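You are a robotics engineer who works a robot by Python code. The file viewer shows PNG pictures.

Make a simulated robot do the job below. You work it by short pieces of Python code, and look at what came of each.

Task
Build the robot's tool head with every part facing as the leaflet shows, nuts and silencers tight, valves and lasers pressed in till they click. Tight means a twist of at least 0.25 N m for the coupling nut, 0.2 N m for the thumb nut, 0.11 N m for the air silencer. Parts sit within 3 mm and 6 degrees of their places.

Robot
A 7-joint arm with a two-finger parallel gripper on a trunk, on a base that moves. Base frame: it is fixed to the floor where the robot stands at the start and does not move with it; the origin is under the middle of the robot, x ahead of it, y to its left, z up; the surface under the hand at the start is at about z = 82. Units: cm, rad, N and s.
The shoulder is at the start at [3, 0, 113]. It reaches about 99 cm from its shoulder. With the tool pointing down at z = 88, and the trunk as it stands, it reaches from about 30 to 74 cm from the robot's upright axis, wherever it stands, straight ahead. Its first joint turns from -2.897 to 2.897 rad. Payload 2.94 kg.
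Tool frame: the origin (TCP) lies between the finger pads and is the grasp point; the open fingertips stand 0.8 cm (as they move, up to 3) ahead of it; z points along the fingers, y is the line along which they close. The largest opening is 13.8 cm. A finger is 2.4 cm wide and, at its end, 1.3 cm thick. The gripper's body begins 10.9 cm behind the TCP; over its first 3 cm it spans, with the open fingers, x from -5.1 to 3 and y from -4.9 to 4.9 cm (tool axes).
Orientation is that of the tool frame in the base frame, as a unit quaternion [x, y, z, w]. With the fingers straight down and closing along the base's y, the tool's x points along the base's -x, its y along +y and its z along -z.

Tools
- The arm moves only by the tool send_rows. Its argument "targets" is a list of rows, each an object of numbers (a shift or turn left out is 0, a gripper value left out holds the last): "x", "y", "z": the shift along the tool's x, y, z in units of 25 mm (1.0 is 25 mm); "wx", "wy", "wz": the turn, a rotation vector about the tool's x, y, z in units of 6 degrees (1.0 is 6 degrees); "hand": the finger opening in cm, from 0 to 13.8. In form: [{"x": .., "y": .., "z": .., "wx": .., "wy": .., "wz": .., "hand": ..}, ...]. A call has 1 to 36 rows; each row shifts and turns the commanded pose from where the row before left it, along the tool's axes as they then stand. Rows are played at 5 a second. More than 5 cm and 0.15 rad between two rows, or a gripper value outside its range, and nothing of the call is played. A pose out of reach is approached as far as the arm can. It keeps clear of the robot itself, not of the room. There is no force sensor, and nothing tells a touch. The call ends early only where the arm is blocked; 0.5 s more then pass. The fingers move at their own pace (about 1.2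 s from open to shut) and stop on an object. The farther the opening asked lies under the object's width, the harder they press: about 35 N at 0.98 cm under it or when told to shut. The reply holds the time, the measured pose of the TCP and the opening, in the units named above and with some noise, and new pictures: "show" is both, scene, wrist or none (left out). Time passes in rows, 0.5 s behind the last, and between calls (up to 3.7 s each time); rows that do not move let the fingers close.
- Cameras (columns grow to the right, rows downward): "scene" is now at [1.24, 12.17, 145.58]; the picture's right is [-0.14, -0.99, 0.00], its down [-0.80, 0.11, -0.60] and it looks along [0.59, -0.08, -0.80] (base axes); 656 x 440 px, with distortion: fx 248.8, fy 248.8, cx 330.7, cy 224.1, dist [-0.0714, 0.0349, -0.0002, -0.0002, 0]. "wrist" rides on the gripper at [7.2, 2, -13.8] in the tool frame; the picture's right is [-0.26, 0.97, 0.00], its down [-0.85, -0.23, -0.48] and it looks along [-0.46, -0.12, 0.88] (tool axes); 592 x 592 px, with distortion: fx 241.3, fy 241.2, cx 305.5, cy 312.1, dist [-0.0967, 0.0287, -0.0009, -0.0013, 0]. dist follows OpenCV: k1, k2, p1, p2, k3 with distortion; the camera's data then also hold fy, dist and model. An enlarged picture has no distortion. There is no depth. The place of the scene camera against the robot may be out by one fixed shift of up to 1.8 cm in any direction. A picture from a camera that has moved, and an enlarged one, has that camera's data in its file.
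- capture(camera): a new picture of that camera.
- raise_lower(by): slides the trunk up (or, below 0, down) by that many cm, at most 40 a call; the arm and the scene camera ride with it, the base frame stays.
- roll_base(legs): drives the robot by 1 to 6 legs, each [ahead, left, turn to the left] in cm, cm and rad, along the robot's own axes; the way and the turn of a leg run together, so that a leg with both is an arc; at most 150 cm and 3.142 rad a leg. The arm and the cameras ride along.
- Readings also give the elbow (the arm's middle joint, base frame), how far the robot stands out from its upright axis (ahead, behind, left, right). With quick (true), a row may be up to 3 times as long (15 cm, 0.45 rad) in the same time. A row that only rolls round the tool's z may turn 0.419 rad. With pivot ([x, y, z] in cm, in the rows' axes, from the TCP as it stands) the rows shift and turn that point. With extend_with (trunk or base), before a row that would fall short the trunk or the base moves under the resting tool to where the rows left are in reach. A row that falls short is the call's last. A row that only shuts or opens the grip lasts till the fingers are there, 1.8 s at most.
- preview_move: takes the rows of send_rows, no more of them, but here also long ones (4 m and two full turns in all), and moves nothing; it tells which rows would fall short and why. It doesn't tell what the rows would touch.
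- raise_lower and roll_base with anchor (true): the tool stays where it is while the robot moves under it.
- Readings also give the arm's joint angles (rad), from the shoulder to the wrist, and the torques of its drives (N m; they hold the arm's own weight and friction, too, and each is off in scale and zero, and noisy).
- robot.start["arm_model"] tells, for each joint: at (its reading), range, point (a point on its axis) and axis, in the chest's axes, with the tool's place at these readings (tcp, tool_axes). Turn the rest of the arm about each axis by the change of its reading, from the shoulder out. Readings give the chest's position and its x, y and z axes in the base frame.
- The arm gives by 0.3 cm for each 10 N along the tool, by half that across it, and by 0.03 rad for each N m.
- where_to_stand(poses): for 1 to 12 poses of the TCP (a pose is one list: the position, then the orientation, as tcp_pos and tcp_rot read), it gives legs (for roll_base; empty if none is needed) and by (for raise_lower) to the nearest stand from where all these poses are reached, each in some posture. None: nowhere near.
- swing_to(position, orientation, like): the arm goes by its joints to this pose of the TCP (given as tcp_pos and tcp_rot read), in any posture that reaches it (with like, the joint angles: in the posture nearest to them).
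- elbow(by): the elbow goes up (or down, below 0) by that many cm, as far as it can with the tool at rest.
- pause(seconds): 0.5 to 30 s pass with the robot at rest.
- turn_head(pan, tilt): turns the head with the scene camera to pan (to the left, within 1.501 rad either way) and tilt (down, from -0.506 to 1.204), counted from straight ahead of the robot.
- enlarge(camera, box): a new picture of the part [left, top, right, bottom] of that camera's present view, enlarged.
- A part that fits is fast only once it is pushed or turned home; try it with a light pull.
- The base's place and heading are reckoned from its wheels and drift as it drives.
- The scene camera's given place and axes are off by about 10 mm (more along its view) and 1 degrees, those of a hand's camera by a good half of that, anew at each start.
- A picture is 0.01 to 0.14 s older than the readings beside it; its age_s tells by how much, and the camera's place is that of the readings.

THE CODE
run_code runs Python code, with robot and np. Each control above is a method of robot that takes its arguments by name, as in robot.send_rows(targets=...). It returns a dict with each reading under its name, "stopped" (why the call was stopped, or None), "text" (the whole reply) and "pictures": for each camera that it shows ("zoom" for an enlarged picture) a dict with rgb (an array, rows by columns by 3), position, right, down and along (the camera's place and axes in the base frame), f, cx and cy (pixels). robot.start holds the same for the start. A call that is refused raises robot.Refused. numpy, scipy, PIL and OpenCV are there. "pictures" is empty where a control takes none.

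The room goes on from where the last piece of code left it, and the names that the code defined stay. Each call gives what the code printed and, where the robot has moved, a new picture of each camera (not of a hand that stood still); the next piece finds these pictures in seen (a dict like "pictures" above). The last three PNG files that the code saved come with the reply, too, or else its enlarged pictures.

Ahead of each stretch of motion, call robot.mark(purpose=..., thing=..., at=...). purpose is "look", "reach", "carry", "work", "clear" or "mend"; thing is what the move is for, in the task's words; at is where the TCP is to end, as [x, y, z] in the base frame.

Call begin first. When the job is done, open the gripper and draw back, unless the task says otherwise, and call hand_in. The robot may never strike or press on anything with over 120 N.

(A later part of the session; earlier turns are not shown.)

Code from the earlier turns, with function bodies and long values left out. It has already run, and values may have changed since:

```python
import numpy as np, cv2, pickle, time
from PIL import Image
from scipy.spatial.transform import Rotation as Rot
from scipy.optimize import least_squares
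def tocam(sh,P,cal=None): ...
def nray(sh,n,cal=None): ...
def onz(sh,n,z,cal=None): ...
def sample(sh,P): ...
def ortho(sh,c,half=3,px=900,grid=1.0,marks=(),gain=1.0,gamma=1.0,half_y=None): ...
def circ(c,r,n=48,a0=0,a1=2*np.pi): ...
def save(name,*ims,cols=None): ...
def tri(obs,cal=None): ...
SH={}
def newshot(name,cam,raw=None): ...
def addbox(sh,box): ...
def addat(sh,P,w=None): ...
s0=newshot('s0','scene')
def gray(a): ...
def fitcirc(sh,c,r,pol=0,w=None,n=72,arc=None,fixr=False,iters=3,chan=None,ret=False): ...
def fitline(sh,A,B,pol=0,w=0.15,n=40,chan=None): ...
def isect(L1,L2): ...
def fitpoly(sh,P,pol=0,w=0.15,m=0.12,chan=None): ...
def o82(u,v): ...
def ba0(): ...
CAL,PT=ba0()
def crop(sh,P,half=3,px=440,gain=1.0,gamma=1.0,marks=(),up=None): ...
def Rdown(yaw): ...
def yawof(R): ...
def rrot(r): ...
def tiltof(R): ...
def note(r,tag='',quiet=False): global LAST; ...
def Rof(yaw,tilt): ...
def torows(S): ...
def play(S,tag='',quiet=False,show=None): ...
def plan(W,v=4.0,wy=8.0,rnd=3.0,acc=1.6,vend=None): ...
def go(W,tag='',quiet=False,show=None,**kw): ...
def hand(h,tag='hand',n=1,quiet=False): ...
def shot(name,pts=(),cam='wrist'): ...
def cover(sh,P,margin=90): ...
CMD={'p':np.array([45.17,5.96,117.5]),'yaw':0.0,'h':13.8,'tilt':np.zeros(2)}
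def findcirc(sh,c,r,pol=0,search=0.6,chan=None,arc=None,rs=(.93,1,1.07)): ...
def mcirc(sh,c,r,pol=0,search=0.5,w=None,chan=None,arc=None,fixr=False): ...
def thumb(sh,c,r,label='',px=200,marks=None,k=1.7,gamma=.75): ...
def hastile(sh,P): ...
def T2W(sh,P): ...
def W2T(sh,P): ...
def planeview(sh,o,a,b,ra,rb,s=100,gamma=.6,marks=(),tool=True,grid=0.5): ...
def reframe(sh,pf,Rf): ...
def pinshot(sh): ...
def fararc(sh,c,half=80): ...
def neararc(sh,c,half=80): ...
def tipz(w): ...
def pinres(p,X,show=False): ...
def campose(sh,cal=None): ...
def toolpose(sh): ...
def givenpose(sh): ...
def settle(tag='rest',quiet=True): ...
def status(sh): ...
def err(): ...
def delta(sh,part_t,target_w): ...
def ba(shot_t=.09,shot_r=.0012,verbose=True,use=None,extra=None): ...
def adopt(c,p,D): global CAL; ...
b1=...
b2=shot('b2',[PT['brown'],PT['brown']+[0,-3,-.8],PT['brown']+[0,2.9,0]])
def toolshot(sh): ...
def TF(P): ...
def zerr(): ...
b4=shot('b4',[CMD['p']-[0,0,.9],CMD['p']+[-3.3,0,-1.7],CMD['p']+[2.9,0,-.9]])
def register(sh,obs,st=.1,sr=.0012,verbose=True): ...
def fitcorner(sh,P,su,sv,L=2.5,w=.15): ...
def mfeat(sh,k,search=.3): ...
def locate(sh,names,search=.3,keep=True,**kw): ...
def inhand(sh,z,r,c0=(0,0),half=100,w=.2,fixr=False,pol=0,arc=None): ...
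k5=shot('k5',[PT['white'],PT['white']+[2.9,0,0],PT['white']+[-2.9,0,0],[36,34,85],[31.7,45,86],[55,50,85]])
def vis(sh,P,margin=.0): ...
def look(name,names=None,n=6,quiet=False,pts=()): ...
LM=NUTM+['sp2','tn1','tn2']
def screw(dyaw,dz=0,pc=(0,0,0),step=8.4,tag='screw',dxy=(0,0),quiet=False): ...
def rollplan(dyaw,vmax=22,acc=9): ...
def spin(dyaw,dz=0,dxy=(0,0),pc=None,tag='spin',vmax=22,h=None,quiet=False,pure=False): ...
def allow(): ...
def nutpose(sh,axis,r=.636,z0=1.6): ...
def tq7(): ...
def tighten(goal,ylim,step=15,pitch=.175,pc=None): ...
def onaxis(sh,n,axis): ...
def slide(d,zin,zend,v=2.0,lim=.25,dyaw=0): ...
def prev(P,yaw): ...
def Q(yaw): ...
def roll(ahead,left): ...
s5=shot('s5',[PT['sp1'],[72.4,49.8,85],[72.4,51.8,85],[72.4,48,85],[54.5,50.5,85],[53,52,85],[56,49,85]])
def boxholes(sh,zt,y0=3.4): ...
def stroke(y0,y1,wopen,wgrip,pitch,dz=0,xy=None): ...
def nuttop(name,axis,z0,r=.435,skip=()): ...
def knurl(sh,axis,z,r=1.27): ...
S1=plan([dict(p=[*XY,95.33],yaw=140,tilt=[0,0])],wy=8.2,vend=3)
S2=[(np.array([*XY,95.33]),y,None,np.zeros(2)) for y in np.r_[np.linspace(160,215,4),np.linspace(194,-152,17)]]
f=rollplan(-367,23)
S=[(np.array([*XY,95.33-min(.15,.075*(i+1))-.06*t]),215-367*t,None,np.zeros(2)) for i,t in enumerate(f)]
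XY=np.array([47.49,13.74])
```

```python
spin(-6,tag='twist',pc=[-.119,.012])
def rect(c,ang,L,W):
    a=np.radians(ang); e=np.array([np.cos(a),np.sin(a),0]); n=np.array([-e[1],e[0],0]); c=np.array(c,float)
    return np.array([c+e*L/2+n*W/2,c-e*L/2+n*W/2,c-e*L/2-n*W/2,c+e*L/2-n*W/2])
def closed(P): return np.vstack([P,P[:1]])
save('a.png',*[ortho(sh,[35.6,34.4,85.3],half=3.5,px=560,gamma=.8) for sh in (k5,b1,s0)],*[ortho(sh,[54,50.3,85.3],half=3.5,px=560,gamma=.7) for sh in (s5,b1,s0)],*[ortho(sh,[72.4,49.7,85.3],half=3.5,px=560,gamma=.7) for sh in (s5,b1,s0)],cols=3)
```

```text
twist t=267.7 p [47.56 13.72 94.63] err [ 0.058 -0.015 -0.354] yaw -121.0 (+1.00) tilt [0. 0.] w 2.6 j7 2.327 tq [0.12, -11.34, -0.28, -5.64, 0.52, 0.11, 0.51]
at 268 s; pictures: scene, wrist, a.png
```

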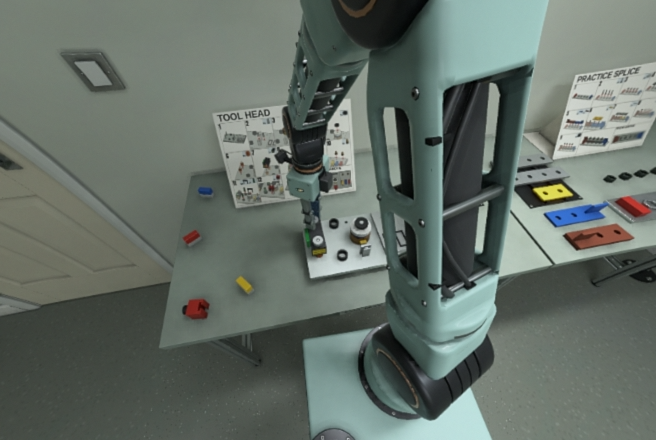

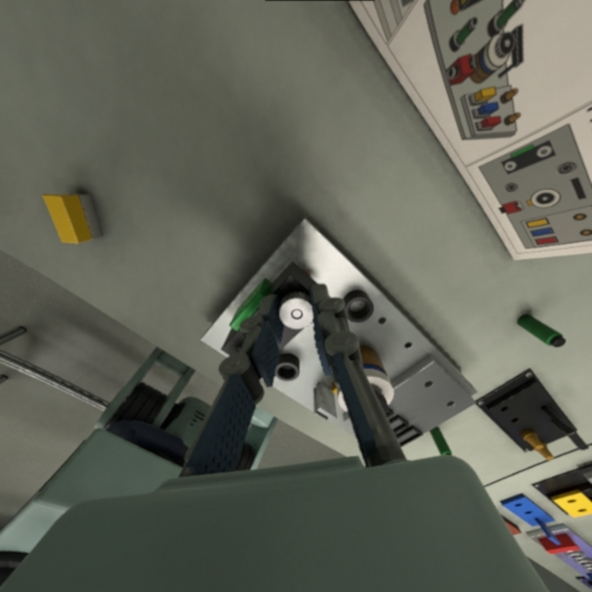

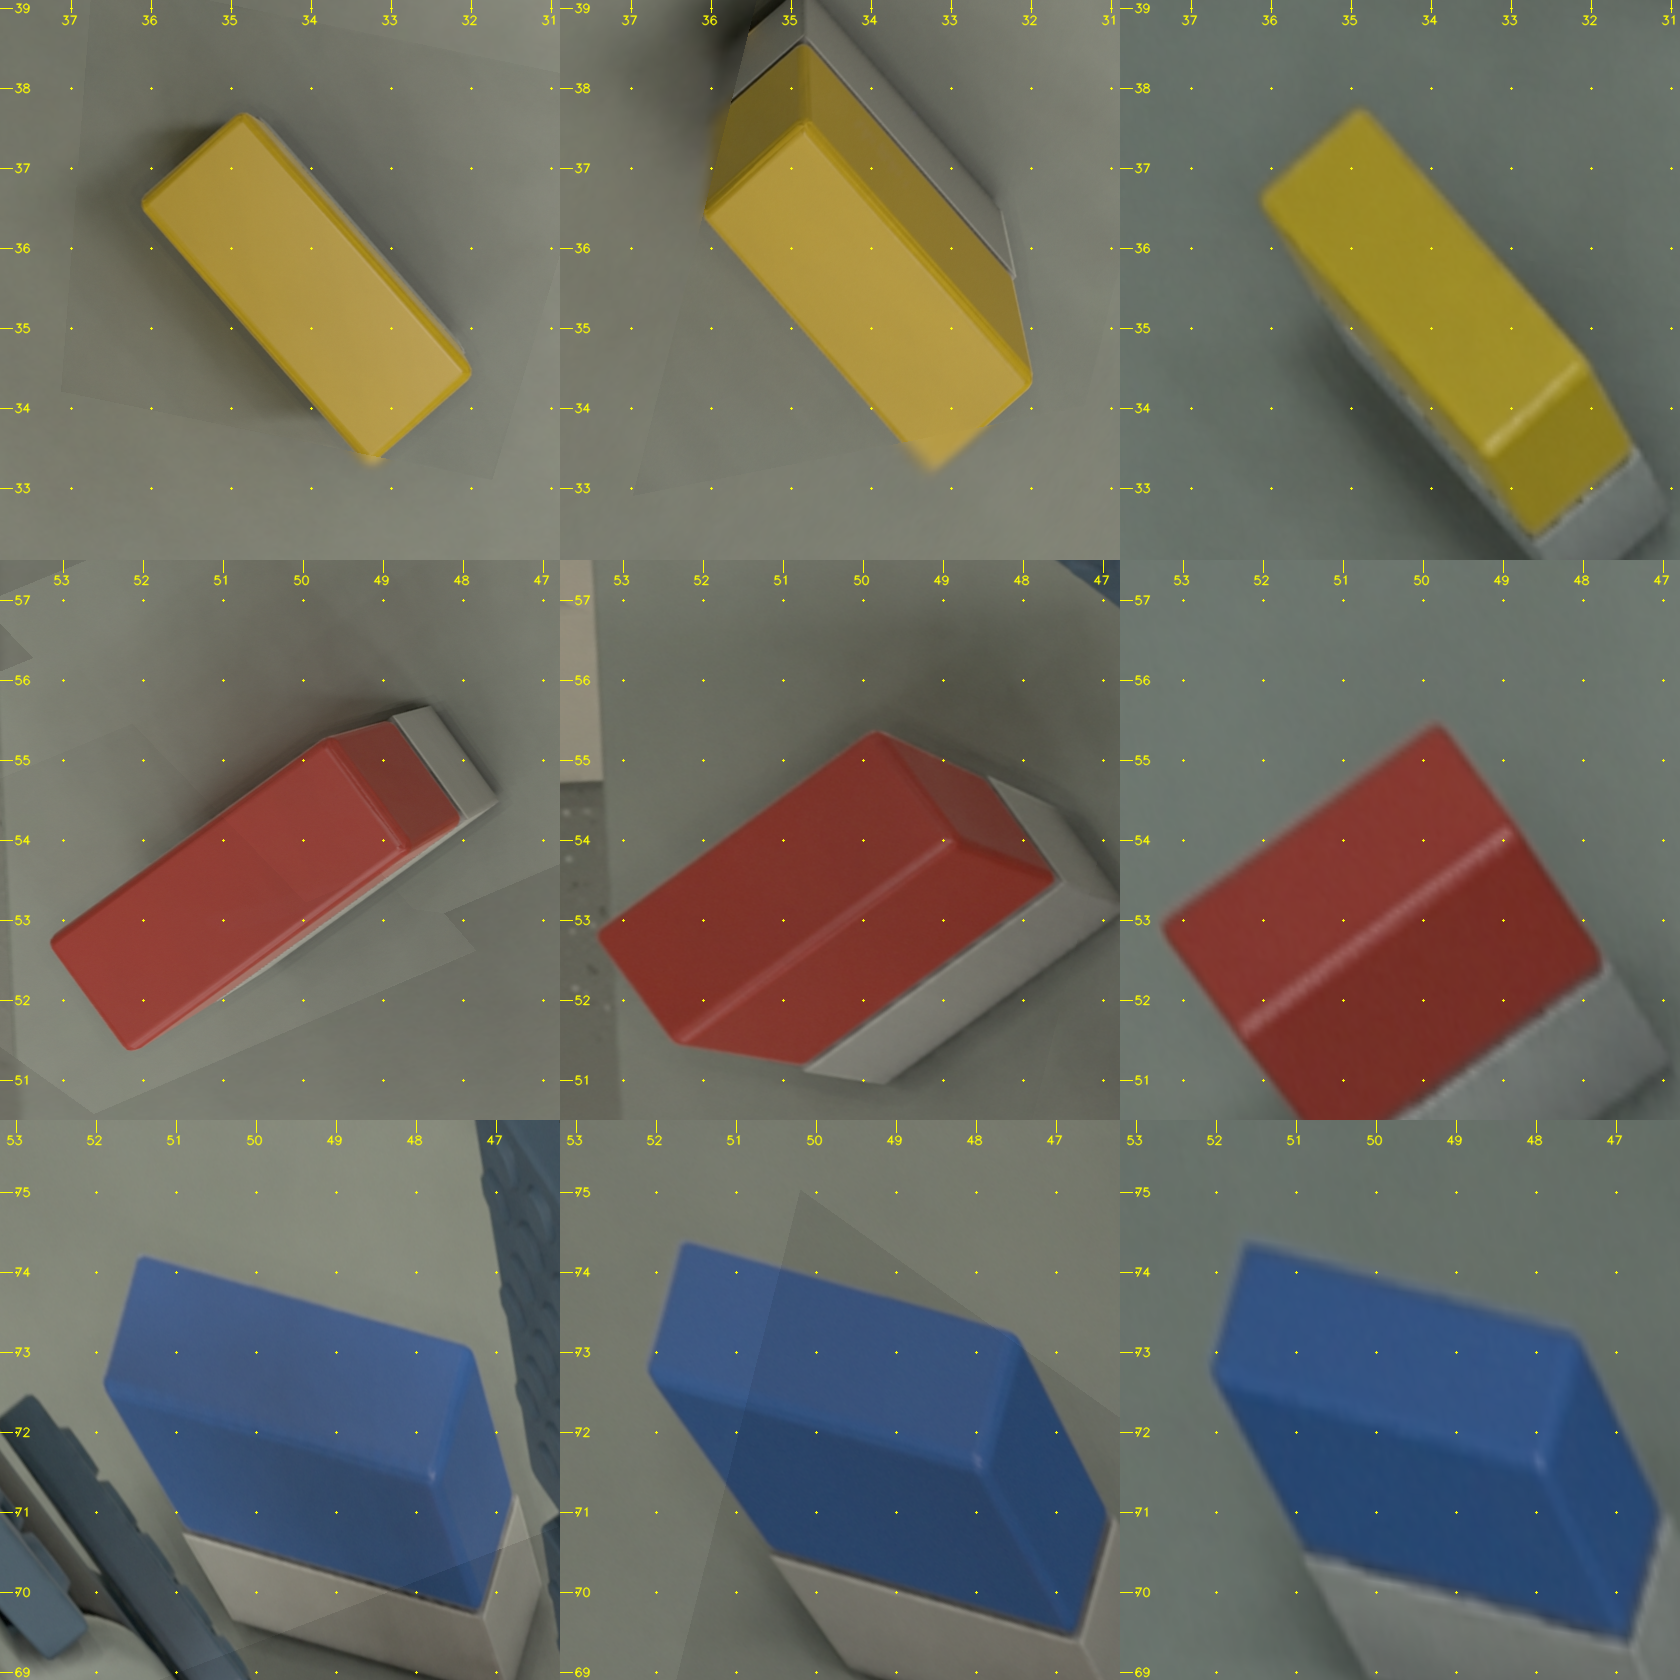

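```python
def edge_pts(sh,A,B,pol=0,w=.08,chan=None):
    a,b,res=fitline(sh,A,B,pol,w,n=24,chan=chan); return tocam(sh,a),tocam(sh,b),res
SK0={'vy':np.array([41.34,-6.8,87.83]),'vb':np.array([41.52,-10.4,87.83]),'vr':np.array([41.70,-14.0,87.83])}
U=np.array([np.cos(np.radians(2.92)),np.sin(np.radians(2.92)),0]); V=np.array([-U[1],U[0],0])
E=[]
for sn in ('w0','w1','w2','b4','s0','n3','n7','n8','k3','h1','s1'):
    sh=SH[sn]; cp,_=campose(sh)
    for j,(k,c) in enumerate(SK0.items()):
        for ax,ot,ho,hi,Lo in ((U,V,2.56,2.28,.7),(V,U,1.26,.97,1.9)):
            for sg in (-1,1):
                for h,inner in ((ho,0),(hi,1)):
                    M=c+ax*sg*h; away=(M-cp)@ax*sg>0
                    if abs((M-cp)@ax)<.5 or away==bool(inner): continue
                    A,B=M-ot*Lo,M+ot*Lo
                    if not(hastile(sh,A) and hastile(sh,B)) or (sh['cam']=='wrist' and not(vis(sh,A) and vis(sh,B))): continue
                    a,b,res=edge_pts(sh,A,B,w=.13)
                    if res<.006: E.append((sn,j,0 if ax is U else 1,sg,inner,a,b))
def f(p):
    x,y,z,ang,pit,ho0,hi0,ho1,hi1=p; u=np.array([np.cos(ang),np.sin(ang),0]); v=np.array([-u[1],u[0],0]); r=[]
    for sn,j,a_,sg,inner,a,b in E:
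        c=np.array([x,y,z])-v*pit*(j-1); ax=(u,v)[a_]; h=((ho0,hi0),(ho1,hi1))[a_][inner]
        r+=[(onz(SH[sn],n,z)-c)@ax-sg*h for n in (a,b)]
    return np.array(r)
s=least_squares(f,[41.52,-10.4,87.83,np.radians(2.92),3.6,2.56,2.28,1.26,.97],loss='cauchy',f_scale=.01); print(len(E),s.x,np.degrees(s.x[3]),np.median(abs(s.fun)),sorted({e[0] for e in E}))
u=np.array([np.cos(s.x[3]),np.sin(s.x[3]),0]); v=np.array([-u[1],u[0],0]); SK={k:s.x[:3]-v*s.x[4]*(j-1) for j,k in enumerate(SK0)}; SKA=np.degrees(s.x[3]); print(SK)
mk=[closed(rect(c,SKA,2*s.x[a],2*s.x[b])) for c in SK.values() for a,b in ((5,7),(6,8))]
save('a.png',ortho(b4,SK['vb'],half=3,half_y=5.5,px=1500,gamma=.7,marks=mk))
```

```text
46 [ 41.444 -10.313  87.831   0.051   3.598   2.546   2.252   1.211   0.989] 2.912394817979349 0.001678580129826357 ['b4', 'k3', 'n3', 's0', 'w0', 'w1', 'w2']
{'vy': array([41.261, -6.719, 87.831]), 'vb': array([ 41.444, -10.313,  87.831]), 'vr': array([ 41.627, -13.906,  87.831])}
at 268 s; pictures: a.png
```

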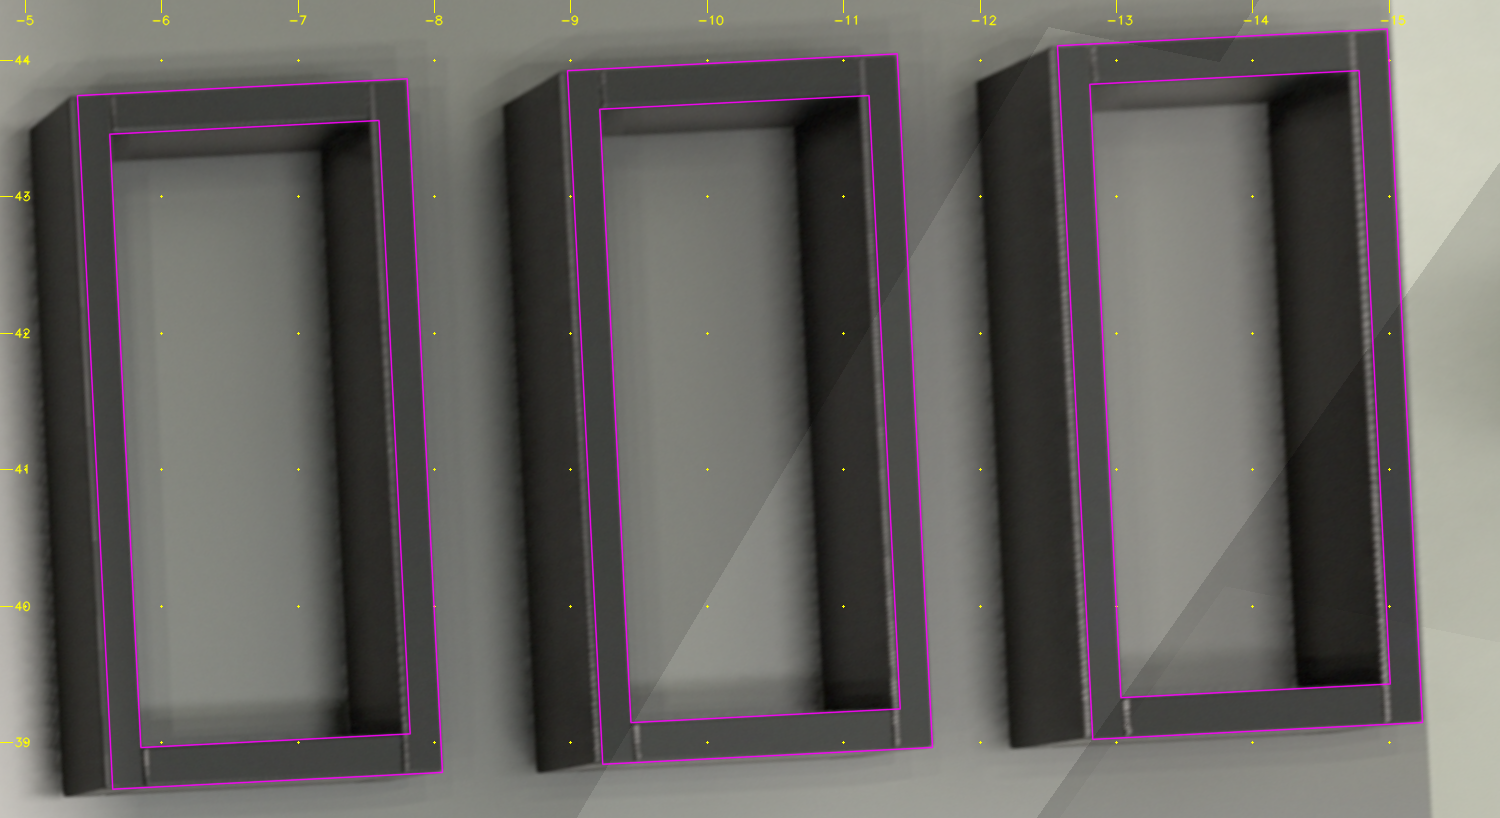

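```python
for k in SK: SK[k]=SK[k]+V*.037
SKA=2.92
robot.mark(purpose='clear',thing='second thumb nut',at=[47.6,13.7,98])
hand(3.8,'open')
CMD['p']=CMD['p']+[.13,0,-.33]
go([dict(z=98,v=2.5,h=5.8,yaw=-105)],'up')
robot.mark(purpose='reach',thing='yellow valve',at=[35.5,34.05,86.6])
r=roll(1.9,15.2); STAND=2; settle()
m2=shot('m2'); register(m2,[],verbose=False); ks=[k for k in LM if vis(m2,PT[k]) and k not in('p1top','p2top')]; print(ks)
for k in ks: cover(m2,PT[k],100)
save('a.png',*[ortho(m2,PT[k],half=1.8,px=220,grid=0,marks=[PT[k]]) for k in ks],cols=7)
```

```text
open t=268.5 p [47.56 13.72 94.63] err [ 0.058 -0.015 -0.354] yaw -121.0 (+0.18) tilt [0. 0.] w 3.83 j7 2.337 tq [0.14, -11.64, -0.01, -5.46, 0.09, 0.07, 0.09]
up t=269.8 p [47.63 13.65 97.86] err [-0.002 -0.085 -0.14 ] yaw -105.0 (+0.14) tilt [0.25 0.05] w 5.76 j7 2.093 tq [0.07, -10.65, 0.56, -6.03, 0.1, 0.16, 0.1]
time_s: 271.9
tcp_pos: [49.25, 29.02, 97.87]
tcp_rot: [0.793, 0.609, 0.001, 0.001]
width: 5.76
joint angles: [-0.374, 0.244, -0.093, 2.1, 0.03, 0.796, 2.094]
joint torques: [0.5, -11.66, 0.64, -5.49, 0.18, 0.0, 0.01]
elbow: [22.56, 21.91, 147.37]
trunk travel left (down, up): [-35.0, 10.4]
robot x, y, heading: [8.21, 17.98, -0.0]
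stands out: [46.8, 28.3, 28.3, 28.3]
chest position: [8.53, 17.8, 112.98]
chest axes: [[1.0, -0.0018, 0.0001], [0.0018, 1.0, 0.0002], [-0.0001, -0.0002, 1.0]]
head pan, tilt: [-0.143, 0.934]
rolled t=271.9 p [49.25 29.02 97.87] err [ 0.068  0.115 -0.13 ] yaw -105.0 (+0.05) tilt [ 0.16 -0.02] w 5.76 j7 2.094 tq [0.5, -11.66, 0.64, -5.49, 0.18, 0.0, 0.01]
['lasF']
at 272 s; pictures: scene, wrist, a.png
```

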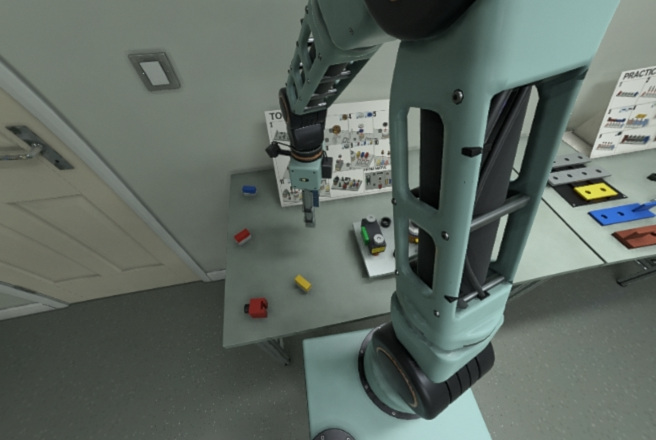

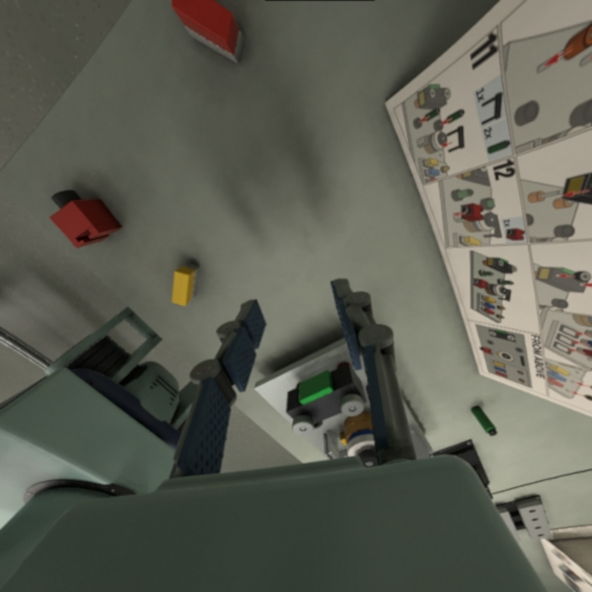

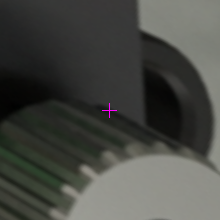

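```python
VP={'vy':(np.array([35.5,34.05,85.45]),41.0),'vr':(np.array([53.4,51.0,85.45]),126.5),'vb':(np.array([72.75,49.7,85.45]),74.5)}
for P in (PT['cFL'],VP['vy'][0],[31.3,45.5,86]): cover(m2,P,100)
save('a.png',ortho(m2,PT['cFL'],half=1.5,px=500,grid=.5,marks=[PT['cFL']]),ortho(m2,VP['vy'][0],half=3,px=500,marks=[closed(rect(VP['vy'][0],41,4.35,1.72))]))
S=plan([dict(p=[37,33.6,94],yaw=-54,r=3),dict(p=[35.5,34.05,88.9],yaw=-49,v=2)],v=4.0)
print(robot.preview_move(targets=torows(S))['text']); play(S,'over yellow'); settle()
def valveshot(name,c,ang):
    sh=shot(name); register(sh,[],verbose=False)
    for P in [c]+list(rect(c,ang,4.4,1.8))+list(rect(c-[0,0,3.6],ang,4.4,1.8)): cover(sh,P,15)
    return sh
v1=valveshot('v1',*VP['vy']); status(v1)
save('b.png',ortho(v1,VP['vy'][0],half=3.5,px=900,grid=.5,gamma=.8,marks=[closed(rect(VP['vy'][0],41,4.35,1.72))]))
```

```text
every row is in reach
over yellow t=275.3 p [35.82 34.29 88.72] err [ 0.32  0.24 -0.18] yaw -49.0 (-0.03) tilt [0.2  0.16] w 5.76 j7 1.532 tq [-0.12, -8.5, 0.73, -3.64, -0.03, 0.17, 0.08]
 v1 tool [35.811 34.27  88.722] -cmd [ 0.311  0.22  -0.178] given-cmd [ 0.291  0.21  -0.175] read-cmd [ 0.33  0.23 -0.18] yaw -49.11 tilt [ 0.29 -0.11] w 5.76
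at 276 s; pictures: scene, wrist, a.png, b.png
```

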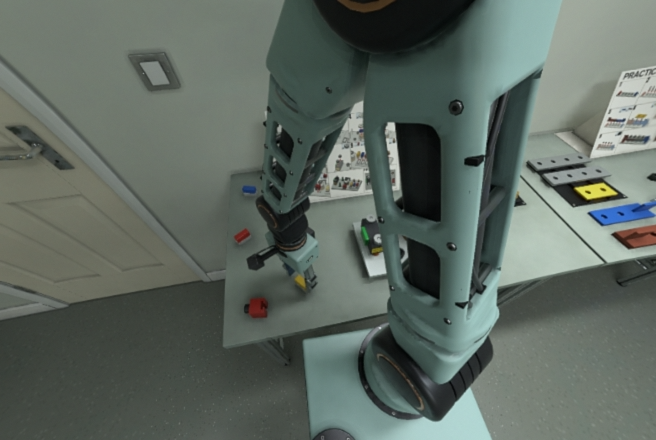

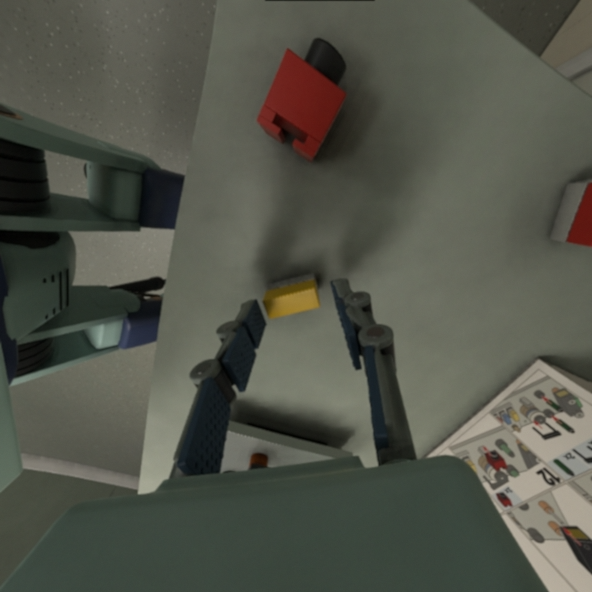

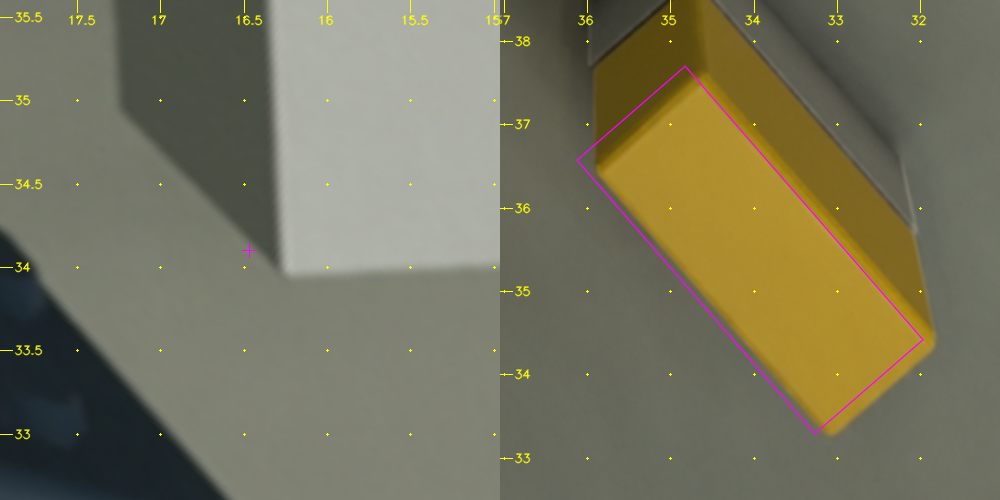

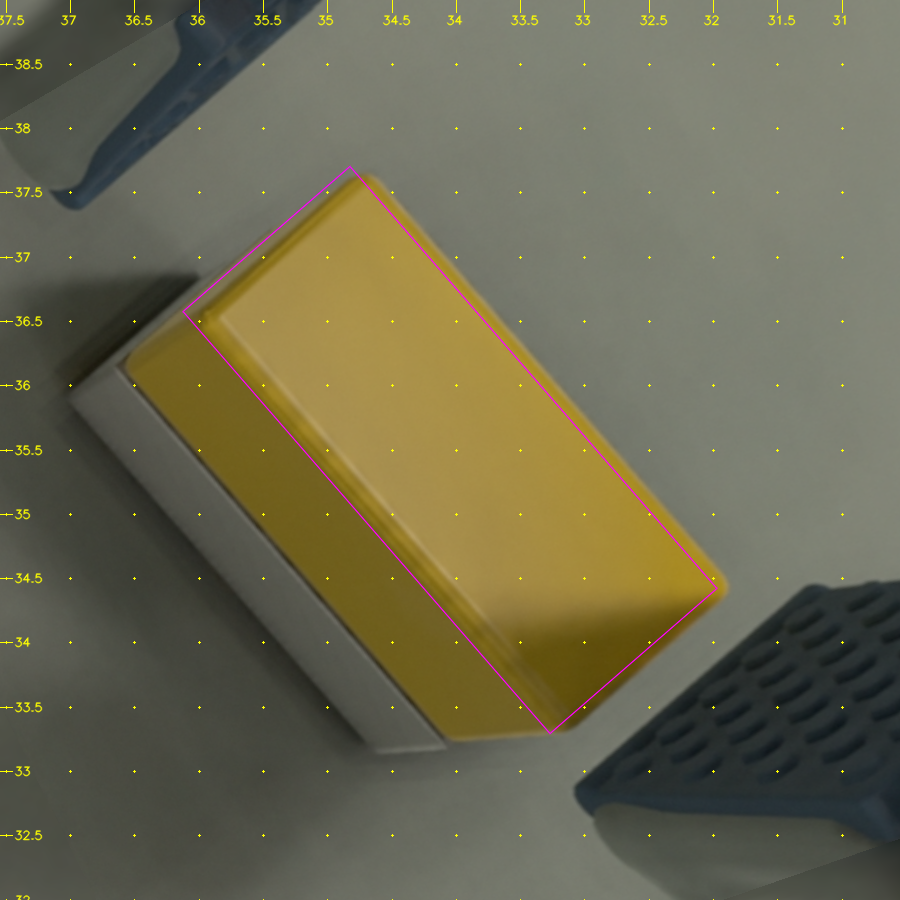

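```python
OFF=np.array([.07,.17,0.])
_shot0=shot
def shot(name,pts=(),cam='wrist'):
    sh=newshot(name,cam); sh['p0']=sh['p0']+OFF; sh['read']['tcp_pos']=list(np.array(sh['read']['tcp_pos'])+OFF)
    sh['cmd']=(CMD['p'].copy(),CMD['yaw'],CMD['h'],CMD['tilt'].copy()); sh['stand']=STAND
    for P in pts: cover(sh,P)
    return sh
for sh in (m2,v1): sh['p0']=sh['p0']+OFF; sh['read']['tcp_pos']=list(np.array(sh['read']['tcp_pos'])+OFF)
def medge(sh,A,B,w=.1,pol=0,chan=None,m=.1):
    A=np.array(A,float);B=np.array(B,float); A,B=A+(B-A)*m,B+(A-B)*m; z=(A[2]+B[2])/2
    a,b,res=fitline(sh,onz(sh,tocam(sh,A),z),onz(sh,tocam(sh,B),z),pol,w,n=30,chan=chan); return tocam(sh,a),tocam(sh,b),res
def edist(sh,A,B,a,b):
    """distances (cm) of the measured end rays from the model line"""
    p,R=campose(sh); N=np.cross(np.array(A)-p,np.array(B)-p); N/=np.linalg.norm(N); D=np.linalg.norm((np.array(A)+B)/2-p)
    return [D*N@nray(sh,n)[1] for n in (a,b)]
def vframe(p):
    return np.array(p[:3]),Rot.from_euler('z',p[3],degrees=True).as_matrix()@Rot.from_euler('xy',[p[4],p[5]],degrees=True).as_matrix()
VD={'L':4.4,'W':1.8,'hb':1.6,'Lc':4.34,'Wc':1.74,'H':3.6,'rc':.12}
def vedges(sh,p,D):
    """silhouette and crease edges of a valve whose base centre is p[:3], long axis at p[3]"""
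    o,R=vframe(p); cp=(campose(sh)[0]-o)@R; E={}; W=lambda *x:o+R@np.array(x,float)
    for ax in (0,1):
        hb_,hc,lb,lc=((D['L']/2,D['Lc']/2,D['W']/2,D['Wc']/2),(D['W']/2,D['Wc']/2,D['L']/2,D['Lc']/2))[ax]
        mk=(lambda a,b,z:W(a,b,z)) if ax==0 else (lambda a,b,z:W(b,a,z))
        for sg in (-1,1):
            out=sg*cp[ax]-hb_
            if out>1.0:
                E['bot',ax,sg]=(mk(sg*hb_,-lb,0),mk(sg*hb_,lb,0))
            if out<-.3:
                t=np.array([hc-D['rc']-sg*cp[ax],D['H']-D['rc']-cp[2]]); t/=np.linalg.norm(t); n=np.array([-t[1],t[0]])*D['rc']
                E['top',ax,sg]=(mk(sg*(hc-D['rc']+n[0]),-lc+.1,D['H']-D['rc']+n[1]),mk(sg*(hc-D['rc']+n[0]),lc-.1,D['H']-D['rc']+n[1]))
    for sx in (-1,1):
        for sy in (-1,1):
            if (sx*cp[0]>D['L']/2)!=(sy*cp[1]>D['W']/2): E['vert',sx,sy]=(W(sx*D['L']/2,sy*D['W']/2,0),W(sx*D['L']/2,sy*D['W']/2,D['hb']))
    return E
def vview(sh,p,D=None,px=700,half=3.2,gamma=.7):
    o,R=vframe(p); E=vedges(sh,p,D or VD); mk=[np.linspace(a,b,12)[i:i+2] for a,b in E.values() for i in range(0,12,2)]
    return crop(sh,o+R@[0,0,1.8],half,px,gamma=gamma,marks=mk,up=None if np.hypot(*(campose(sh)[0]-o)[:2])>3 else [1,0,0])
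p=[35.5,34.05,81.87,41,0,0]
for P in list(rect(np.array(p[:3]),41,4.4,1.8)): cover(v1,P,15)
save('a.png',*[vview(sh,p,px=600) for sh in (v1,b1,m2,k5,s0,b2)],cols=3)
```

```text
at 276 s; pictures: a.png
```

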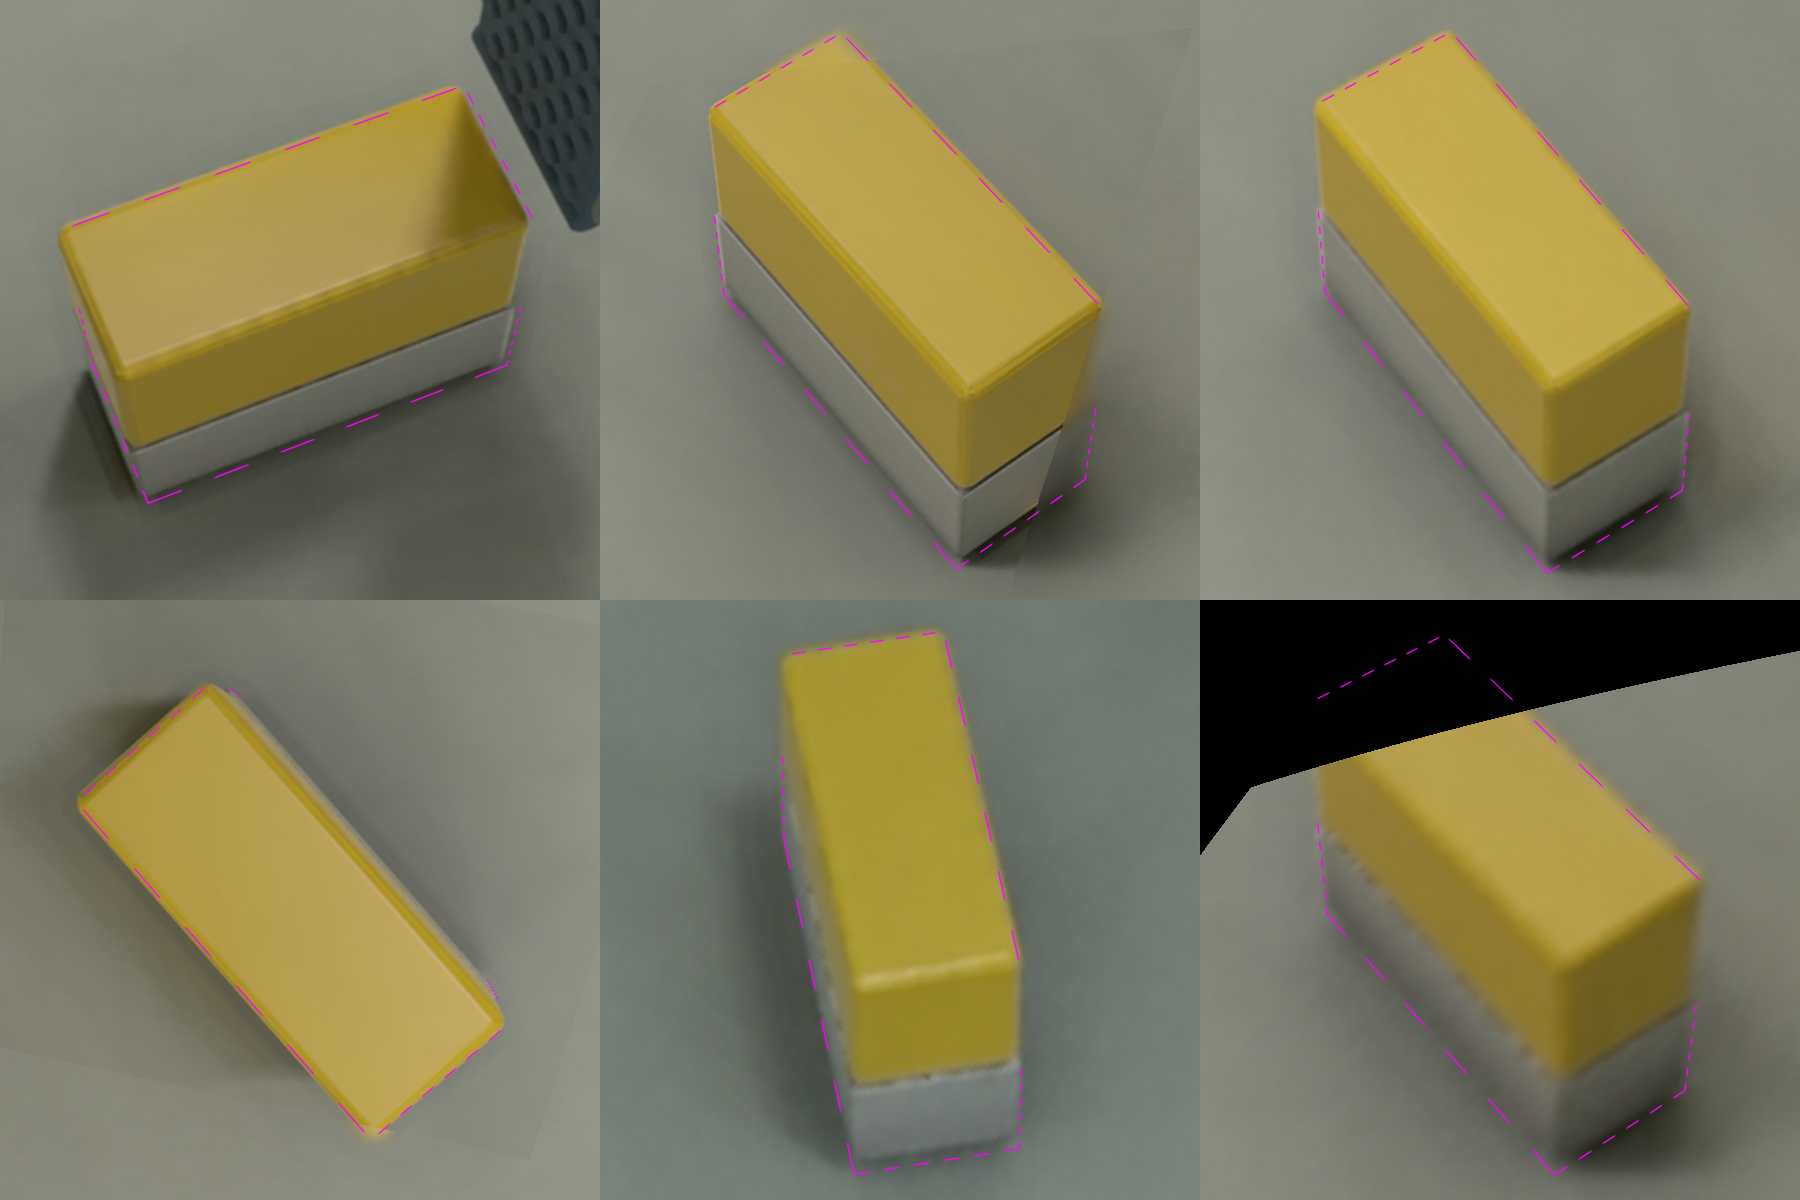

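```python
YCH=[1,1,-2]
def vmeas(sh,p,D,chan=None,w=.12,skip=()):
    M={}
    for k,(A,B) in vedges(sh,p,D).items():
        if k in skip or k[0] in skip or not(hastile(sh,A) and hastile(sh,B)): continue
        a,b,res=medge(sh,A,B,w,0,chan if k[0]=='top' else None)
        if res<.008: M[k]=(a,b,res)
    return M
views=(v1,b1,m2,k5,s0); MS=[vmeas(sh,p,VD,YCH) for sh in views]
def f(q,show=False):
    D=dict(VD,Lc=q[3],Wc=q[4],H=q[5],L=q[6],W=q[7]); r=[]
    for i,(sh,M) in enumerate(zip(views,MS)):
        o=q[9+3*i:12+3*i]; pp=[q[0]+o[0],q[1]+o[1],81.87+o[2],q[2],0,0]; E=vedges(sh,pp,D)
        for k,(a,b,_) in M.items():
            if k not in E: continue
            A,B=E[k]
            if k[0]=='bot': A=A+[0,0,q[8]];B=B+[0,0,q[8]]
            e=edist(sh,A,B,a,b); r+=list(np.array(e)/.01)
            if show: print(sh['name'],k,np.round(e,3))
        r+=list(o/(.08 if sh['name'] in('v1','m2') else .02))
    return np.array(r)
s=least_squares(f,np.r_[35.5,34.05,41,4.34,1.74,3.6,4.4,1.8,.05,np.zeros(15)],loss='soft_l1'); f(s.x,True); print(s.x[:9],s.x[9:].reshape(-1,3))
```

```text
Traceback (most recent call last):
  File "code87", line 23, in <module>
    s=least_squares(f,np.r_[35.5,34.05,41,4.34,1.74,3.6,4.4,1.8,.05,np.zeros(15)],loss='soft_l1'); f(s.x,True); print(s.x[:9],s.x[9:].reshape(-1,3))
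ValueError: could not broadcast input array from shape (53,) into shape (55,)
at 276 s; pictures: none, as the robot has not moved
```

```python
def vedges(sh,p,D,allof=False):
    o,R=vframe(p); cp=(campose(sh)[0]-o)@R; E={}; W=lambda *x:o+R@np.array(x,float)
    for ax in (0,1):
        hb_,hc,lb,lc=((D['L']/2,D['Lc']/2,D['W']/2,D['Wc']/2),(D['W']/2,D['Wc']/2,D['L']/2,D['Lc']/2))[ax]
        mk=(lambda a,b,z:W(a,b,z)) if ax==0 else (lambda a,b,z:W(b,a,z))
        for sg in (-1,1):
            out=sg*cp[ax]-hb_
            if out>1.0 or allof: E['bot',ax,sg]=(mk(sg*hb_,-lb,D.get('bz',0)),mk(sg*hb_,lb,D.get('bz',0)))
            if out<-.3 or allof:
                t=np.array([hc-D['rc']-sg*cp[ax],D['H']-D['rc']-cp[2]]); t/=np.linalg.norm(t); n=np.array([-t[1],t[0]])*D['rc']
                E['top',ax,sg]=(mk(sg*(hc-D['rc']+n[0]),-lc+.1,D['H']-D['rc']+n[1]),mk(sg*(hc-D['rc']+n[0]),lc-.1,D['H']-D['rc']+n[1]))
    for sx in (-1,1):
        for sy in (-1,1):
            if allof or (sx*cp[0]>D['L']/2)!=(sy*cp[1]>D['W']/2): E['vert',sx,sy]=(W(sx*D['L']/2,sy*D['W']/2,0),W(sx*D['L']/2,sy*D['W']/2,D['hb']))
    return E
def f(q,show=False):
    D=dict(VD,Lc=q[3],Wc=q[4],H=q[5],L=q[6],W=q[7],bz=q[8]); r=[]
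    for i,(sh,M) in enumerate(zip(views,MS)):
        o=q[9+3*i:12+3*i]; pp=[q[0]+o[0],q[1]+o[1],81.87+o[2],q[2],0,0]; E=vedges(sh,pp,D,True)
        for k,(a,b,_) in M.items():
            e=edist(sh,*E[k],a,b); r+=list(np.array(e)/.01)
            if show: print(sh['name'],k,np.round(e,3))
        r+=list(o/(.08 if sh['name'] in('v1','m2') else .02))
    return np.array(r)
s=least_squares(f,np.r_[35.5,34.05,41,4.34,1.74,3.6,4.4,1.8,.05,np.zeros(15)],loss='soft_l1'); f(s.x,True); print(s.x[:9],s.x[9:].reshape(-1,3))
```

```text
v1 ('top', 0, -1) [0.001 0.007]
v1 ('bot', 0, 1) [0.021 0.024]
v1 ('top', 1, -1) [0.006 0.005]
v1 ('bot', 1, 1) [-0.004  0.001]
v1 ('vert', -1, 1) [0.003 0.003]
v1 ('vert', 1, -1) [0.185 0.116]
b1 ('bot', 1, -1) [ 0.008 -0.006]
b1 ('vert', -1, -1) [ 0.    -0.002]
m2 ('top', 0, -1) [-0.015 -0.014]
m2 ('bot', 0, 1) [0.005 0.002]
m2 ('bot', 1, -1) [-0.003 -0.001]
m2 ('top', 1, 1) [0.023 0.022]
m2 ('vert', -1, -1) [0.002 0.011]
m2 ('vert', 1, 1) [0.004 0.002]
k5 ('top', 0, 1) [ 0.001 -0.001]
k5 ('vert', -1, -1) [ 0.042 -0.005]
s0 ('bot', 0, -1) [0.005 0.004]
s0 ('top', 0, 1) [-0.001 -0.012]
s0 ('top', 1, -1) [ 0.023 -0.001]
s0 ('bot', 1, 1) [-0.002 -0.006]
[35.494 34.088 41.169  4.332  1.771  3.632  4.375  1.77   0.223] [[ 0.039  0.02   0.04 ]
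 [ 0.004 -0.012 -0.001]
 [ 0.024 -0.03   0.045]
 [-0.01   0.031  0.   ]
 [ 0.001 -0.007 -0.003]]
at 276 s; pictures: none, as the robot has not moved
```

```python
VD=dict(L=4.39,W=1.79,hb=1.6,Lc=4.34,Wc=1.76,H=3.63,rc=.12,bz=.1)
tp,Rt=toolpose(v1); pv=np.array([35.533,34.108,81.91]); d=pv+[0,0,4.7]-tp; d[:2]-=(Rt[:2,2]*3); print(d)
go(dict(p=CMD['p']+d,yaw=CMD['yaw']+(41.17-90-yawof(Rt)),v=1.3),'at valve')
hand(3.35,'grip')
v2=valveshot('v2',VP['vy'][0],41); status(v2); print('bottom in tool',W2T(v2,pv),W2T(v2,[*pv[:2],81.87]))
save('a.png',vview(v2,[*pv,41.17,0,0],px=800))
robot.mark(purpose='carry',thing='yellow valve',at=[41.26,-6.68,91.95])
tgt=SK['vy']+[0,0,4.7+.45]-[.25,.2,-.15]
S=plan([dict(z=92,v=2.5,r=2),dict(p=[37.5,27,100],yaw=-58,r=3),dict(p=[41,-4,100.3],yaw=-87.1,r=3),dict(p=tgt+[0,0,3],r=1),dict(p=tgt,v=1.5)],v=4.3)
print(robot.preview_move(targets=torows(S))['text'])
```

```text
[-0.363 -0.327 -2.112]
at valve t=276.8 p [35.44 33.93 86.53] err [ 0.303  0.207 -0.258] yaw -48.7 (-0.20) tilt [0.15 0.06] w 5.76 j7 1.552 tq [-0.28, -9.04, 0.28, -3.04, 0.0, -0.02, 0.11]
grip t=277.5 p [35.46 33.94 86.53] err [ 0.323  0.217 -0.258] yaw -48.7 (+0.05) tilt [ 0.21 -0.09] w 4.39 j7 1.548 tq [-0.13, -9.23, 0.72, -2.81, 0.09, 0.12, 0.06]
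 v2 tool [35.482 34.071 86.574] -cmd [ 0.345  0.348 -0.214] given-cmd [ 0.297  0.309 -0.17 ] read-cmd [ 0.393  0.387 -0.258] yaw -48.69 tilt [0.22 0.01] w 4.39
bottom in tool [0.005 0.049 4.664] [0.005 0.049 4.704]
every row is in reach
at 278 s; pictures: scene, wrist, a.png
```

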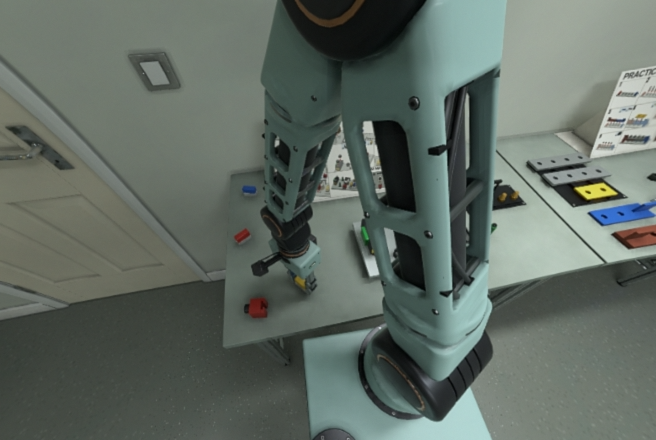

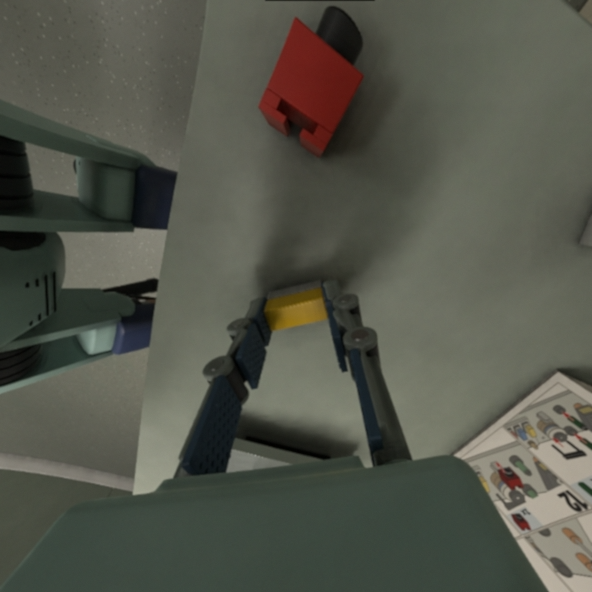

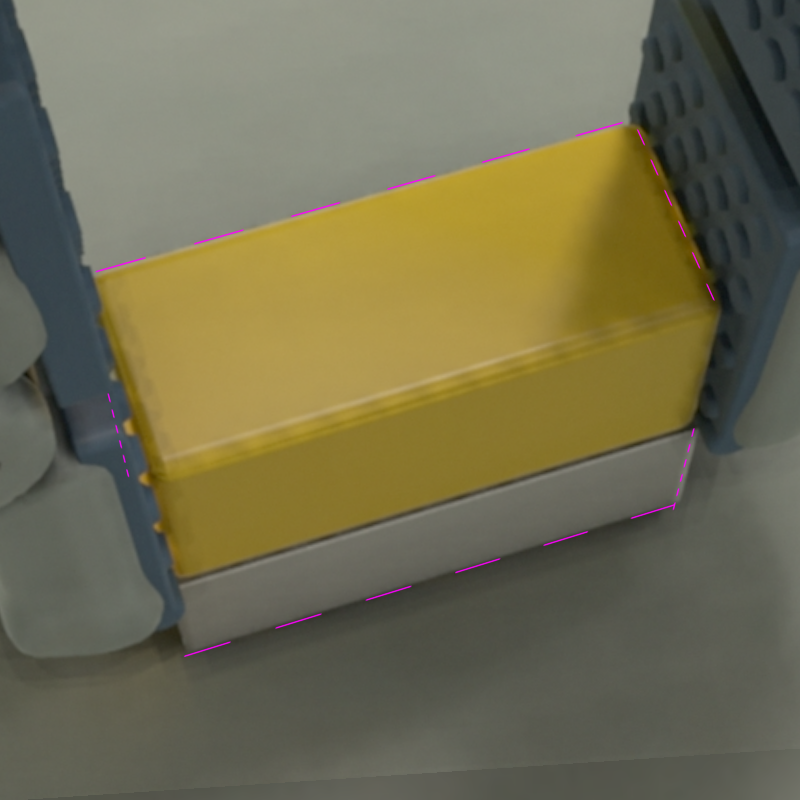

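View leaf.png

```text
The path leaf.png is not an absolute path, it should start with `/`. Maybe you meant /leaf.png?
```

```python
import inspect
import os
print(os.getcwd())
a=Image.open('leaf.png'); b=Image.open('leaf2.png'); print(a.size,b.size)
a.thumbnail((1800,1800)); b.thumbnail((1800,1800))
a.save('a.png'); b.save('b.png')
```

```text
/workdir/runs/start0
(656, 444) (592, 592)
at 278 s; pictures: a.png, b.png
```

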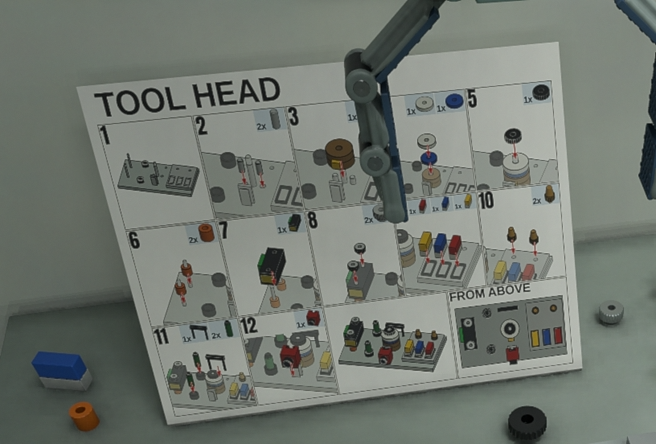

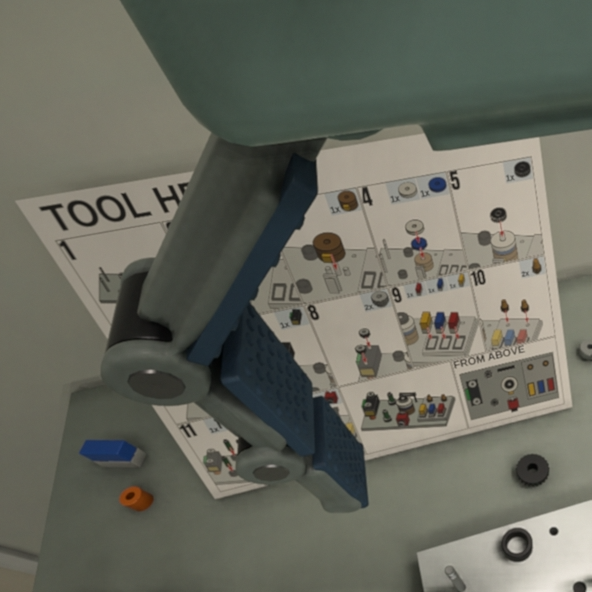

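```python
r=robot.capture(camera='scene'); Image.fromarray(r['pictures']['scene']['rgb']).resize((1312,880),Image.LANCZOS).save('a.png')
```

```text
at 278 s; pictures: a.png
```

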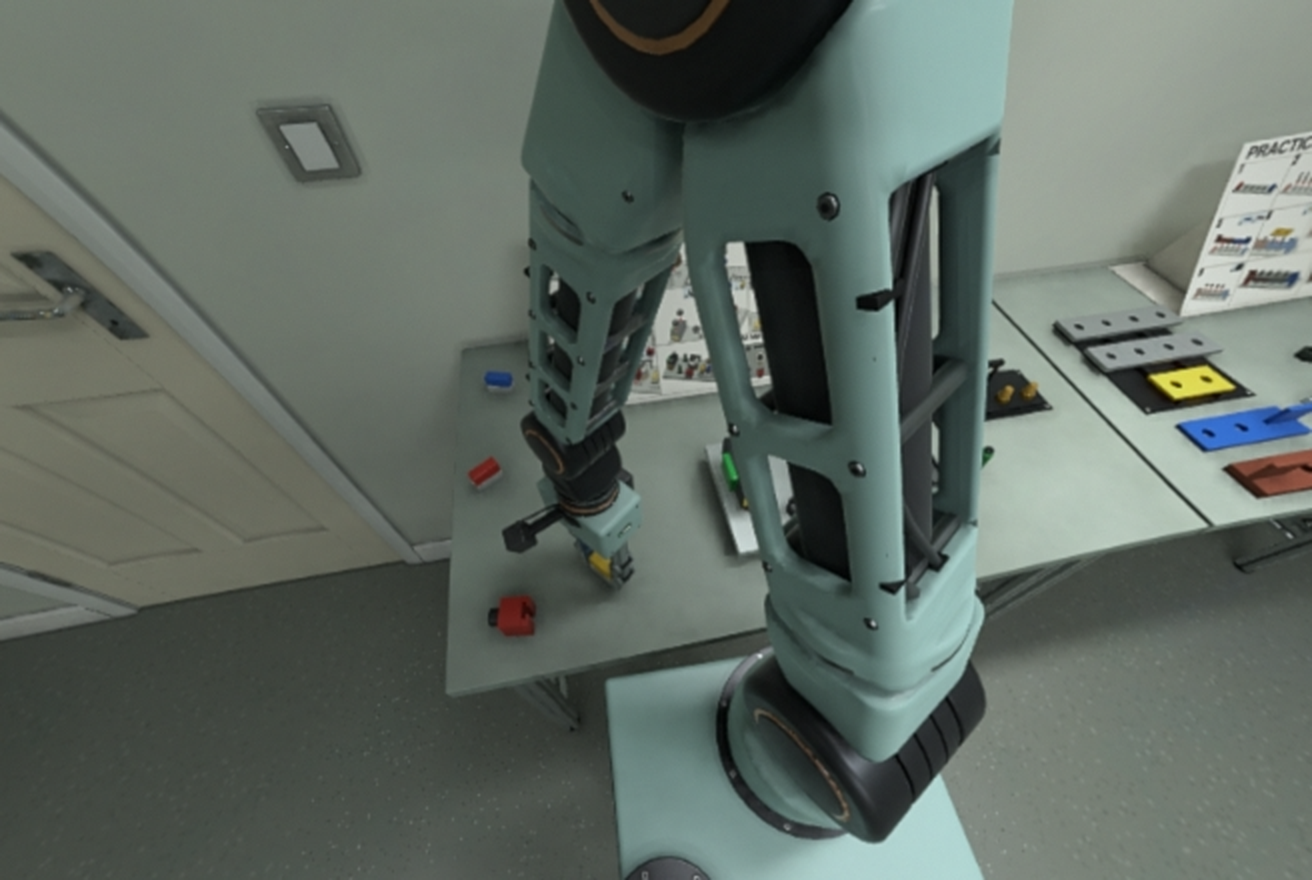

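```python
play(S,'over socket'); settle()
LM=[k for k in LM if k not in('p1top','p2top')]
v3=look('v3',pts=[SK['vy'],SK['vy']+[2,0,0],SK['vy']-[2,0,0],SK['vb'],SK['vr']])
print(T2W(v3,[0,.016,4.68]), SK['vy'])
save('a.png',*v3['ims'],cols=4)
save('b.png',crop(v3,SK['vy']+[0,0,.8],4,1000,gamma=.7,marks=[closed(rect(SK['vy'],SKA,4.5,1.9))]))
```

```text
over socket t=283.2 p [41.23 -6.7  93.09] err [ 0.221  0.182 -0.041] yaw -87.1 (+0.18) tilt [ 0.33 -0.15] w 4.39 j7 0.138 tq [0.21, -10.43, -3.59, -4.39, 0.17, 0.05, 0.01]
  ['silL', 'hoopR', 'silR', 'lasF', 'hoopL', 'lasB'] reg v3 6 dp [-0.048  0.014 -0.063] dr [-0.02  0.03  0.06] res mm [0.06 0.01 0.05 0.06 0.04 0.11]
 v3 tool [41.295 -6.534 93.081] -cmd [ 0.285  0.349 -0.05 ] given-cmd [0.333 0.335 0.014] read-cmd [ 0.281  0.372 -0.061] yaw -87.02 tilt [ 0.41 -0.02] w 4.39
[41.345 -6.534 88.401] [41.259 -6.682 87.831]
at 284 s; pictures: scene, wrist, a.png, b.png
```

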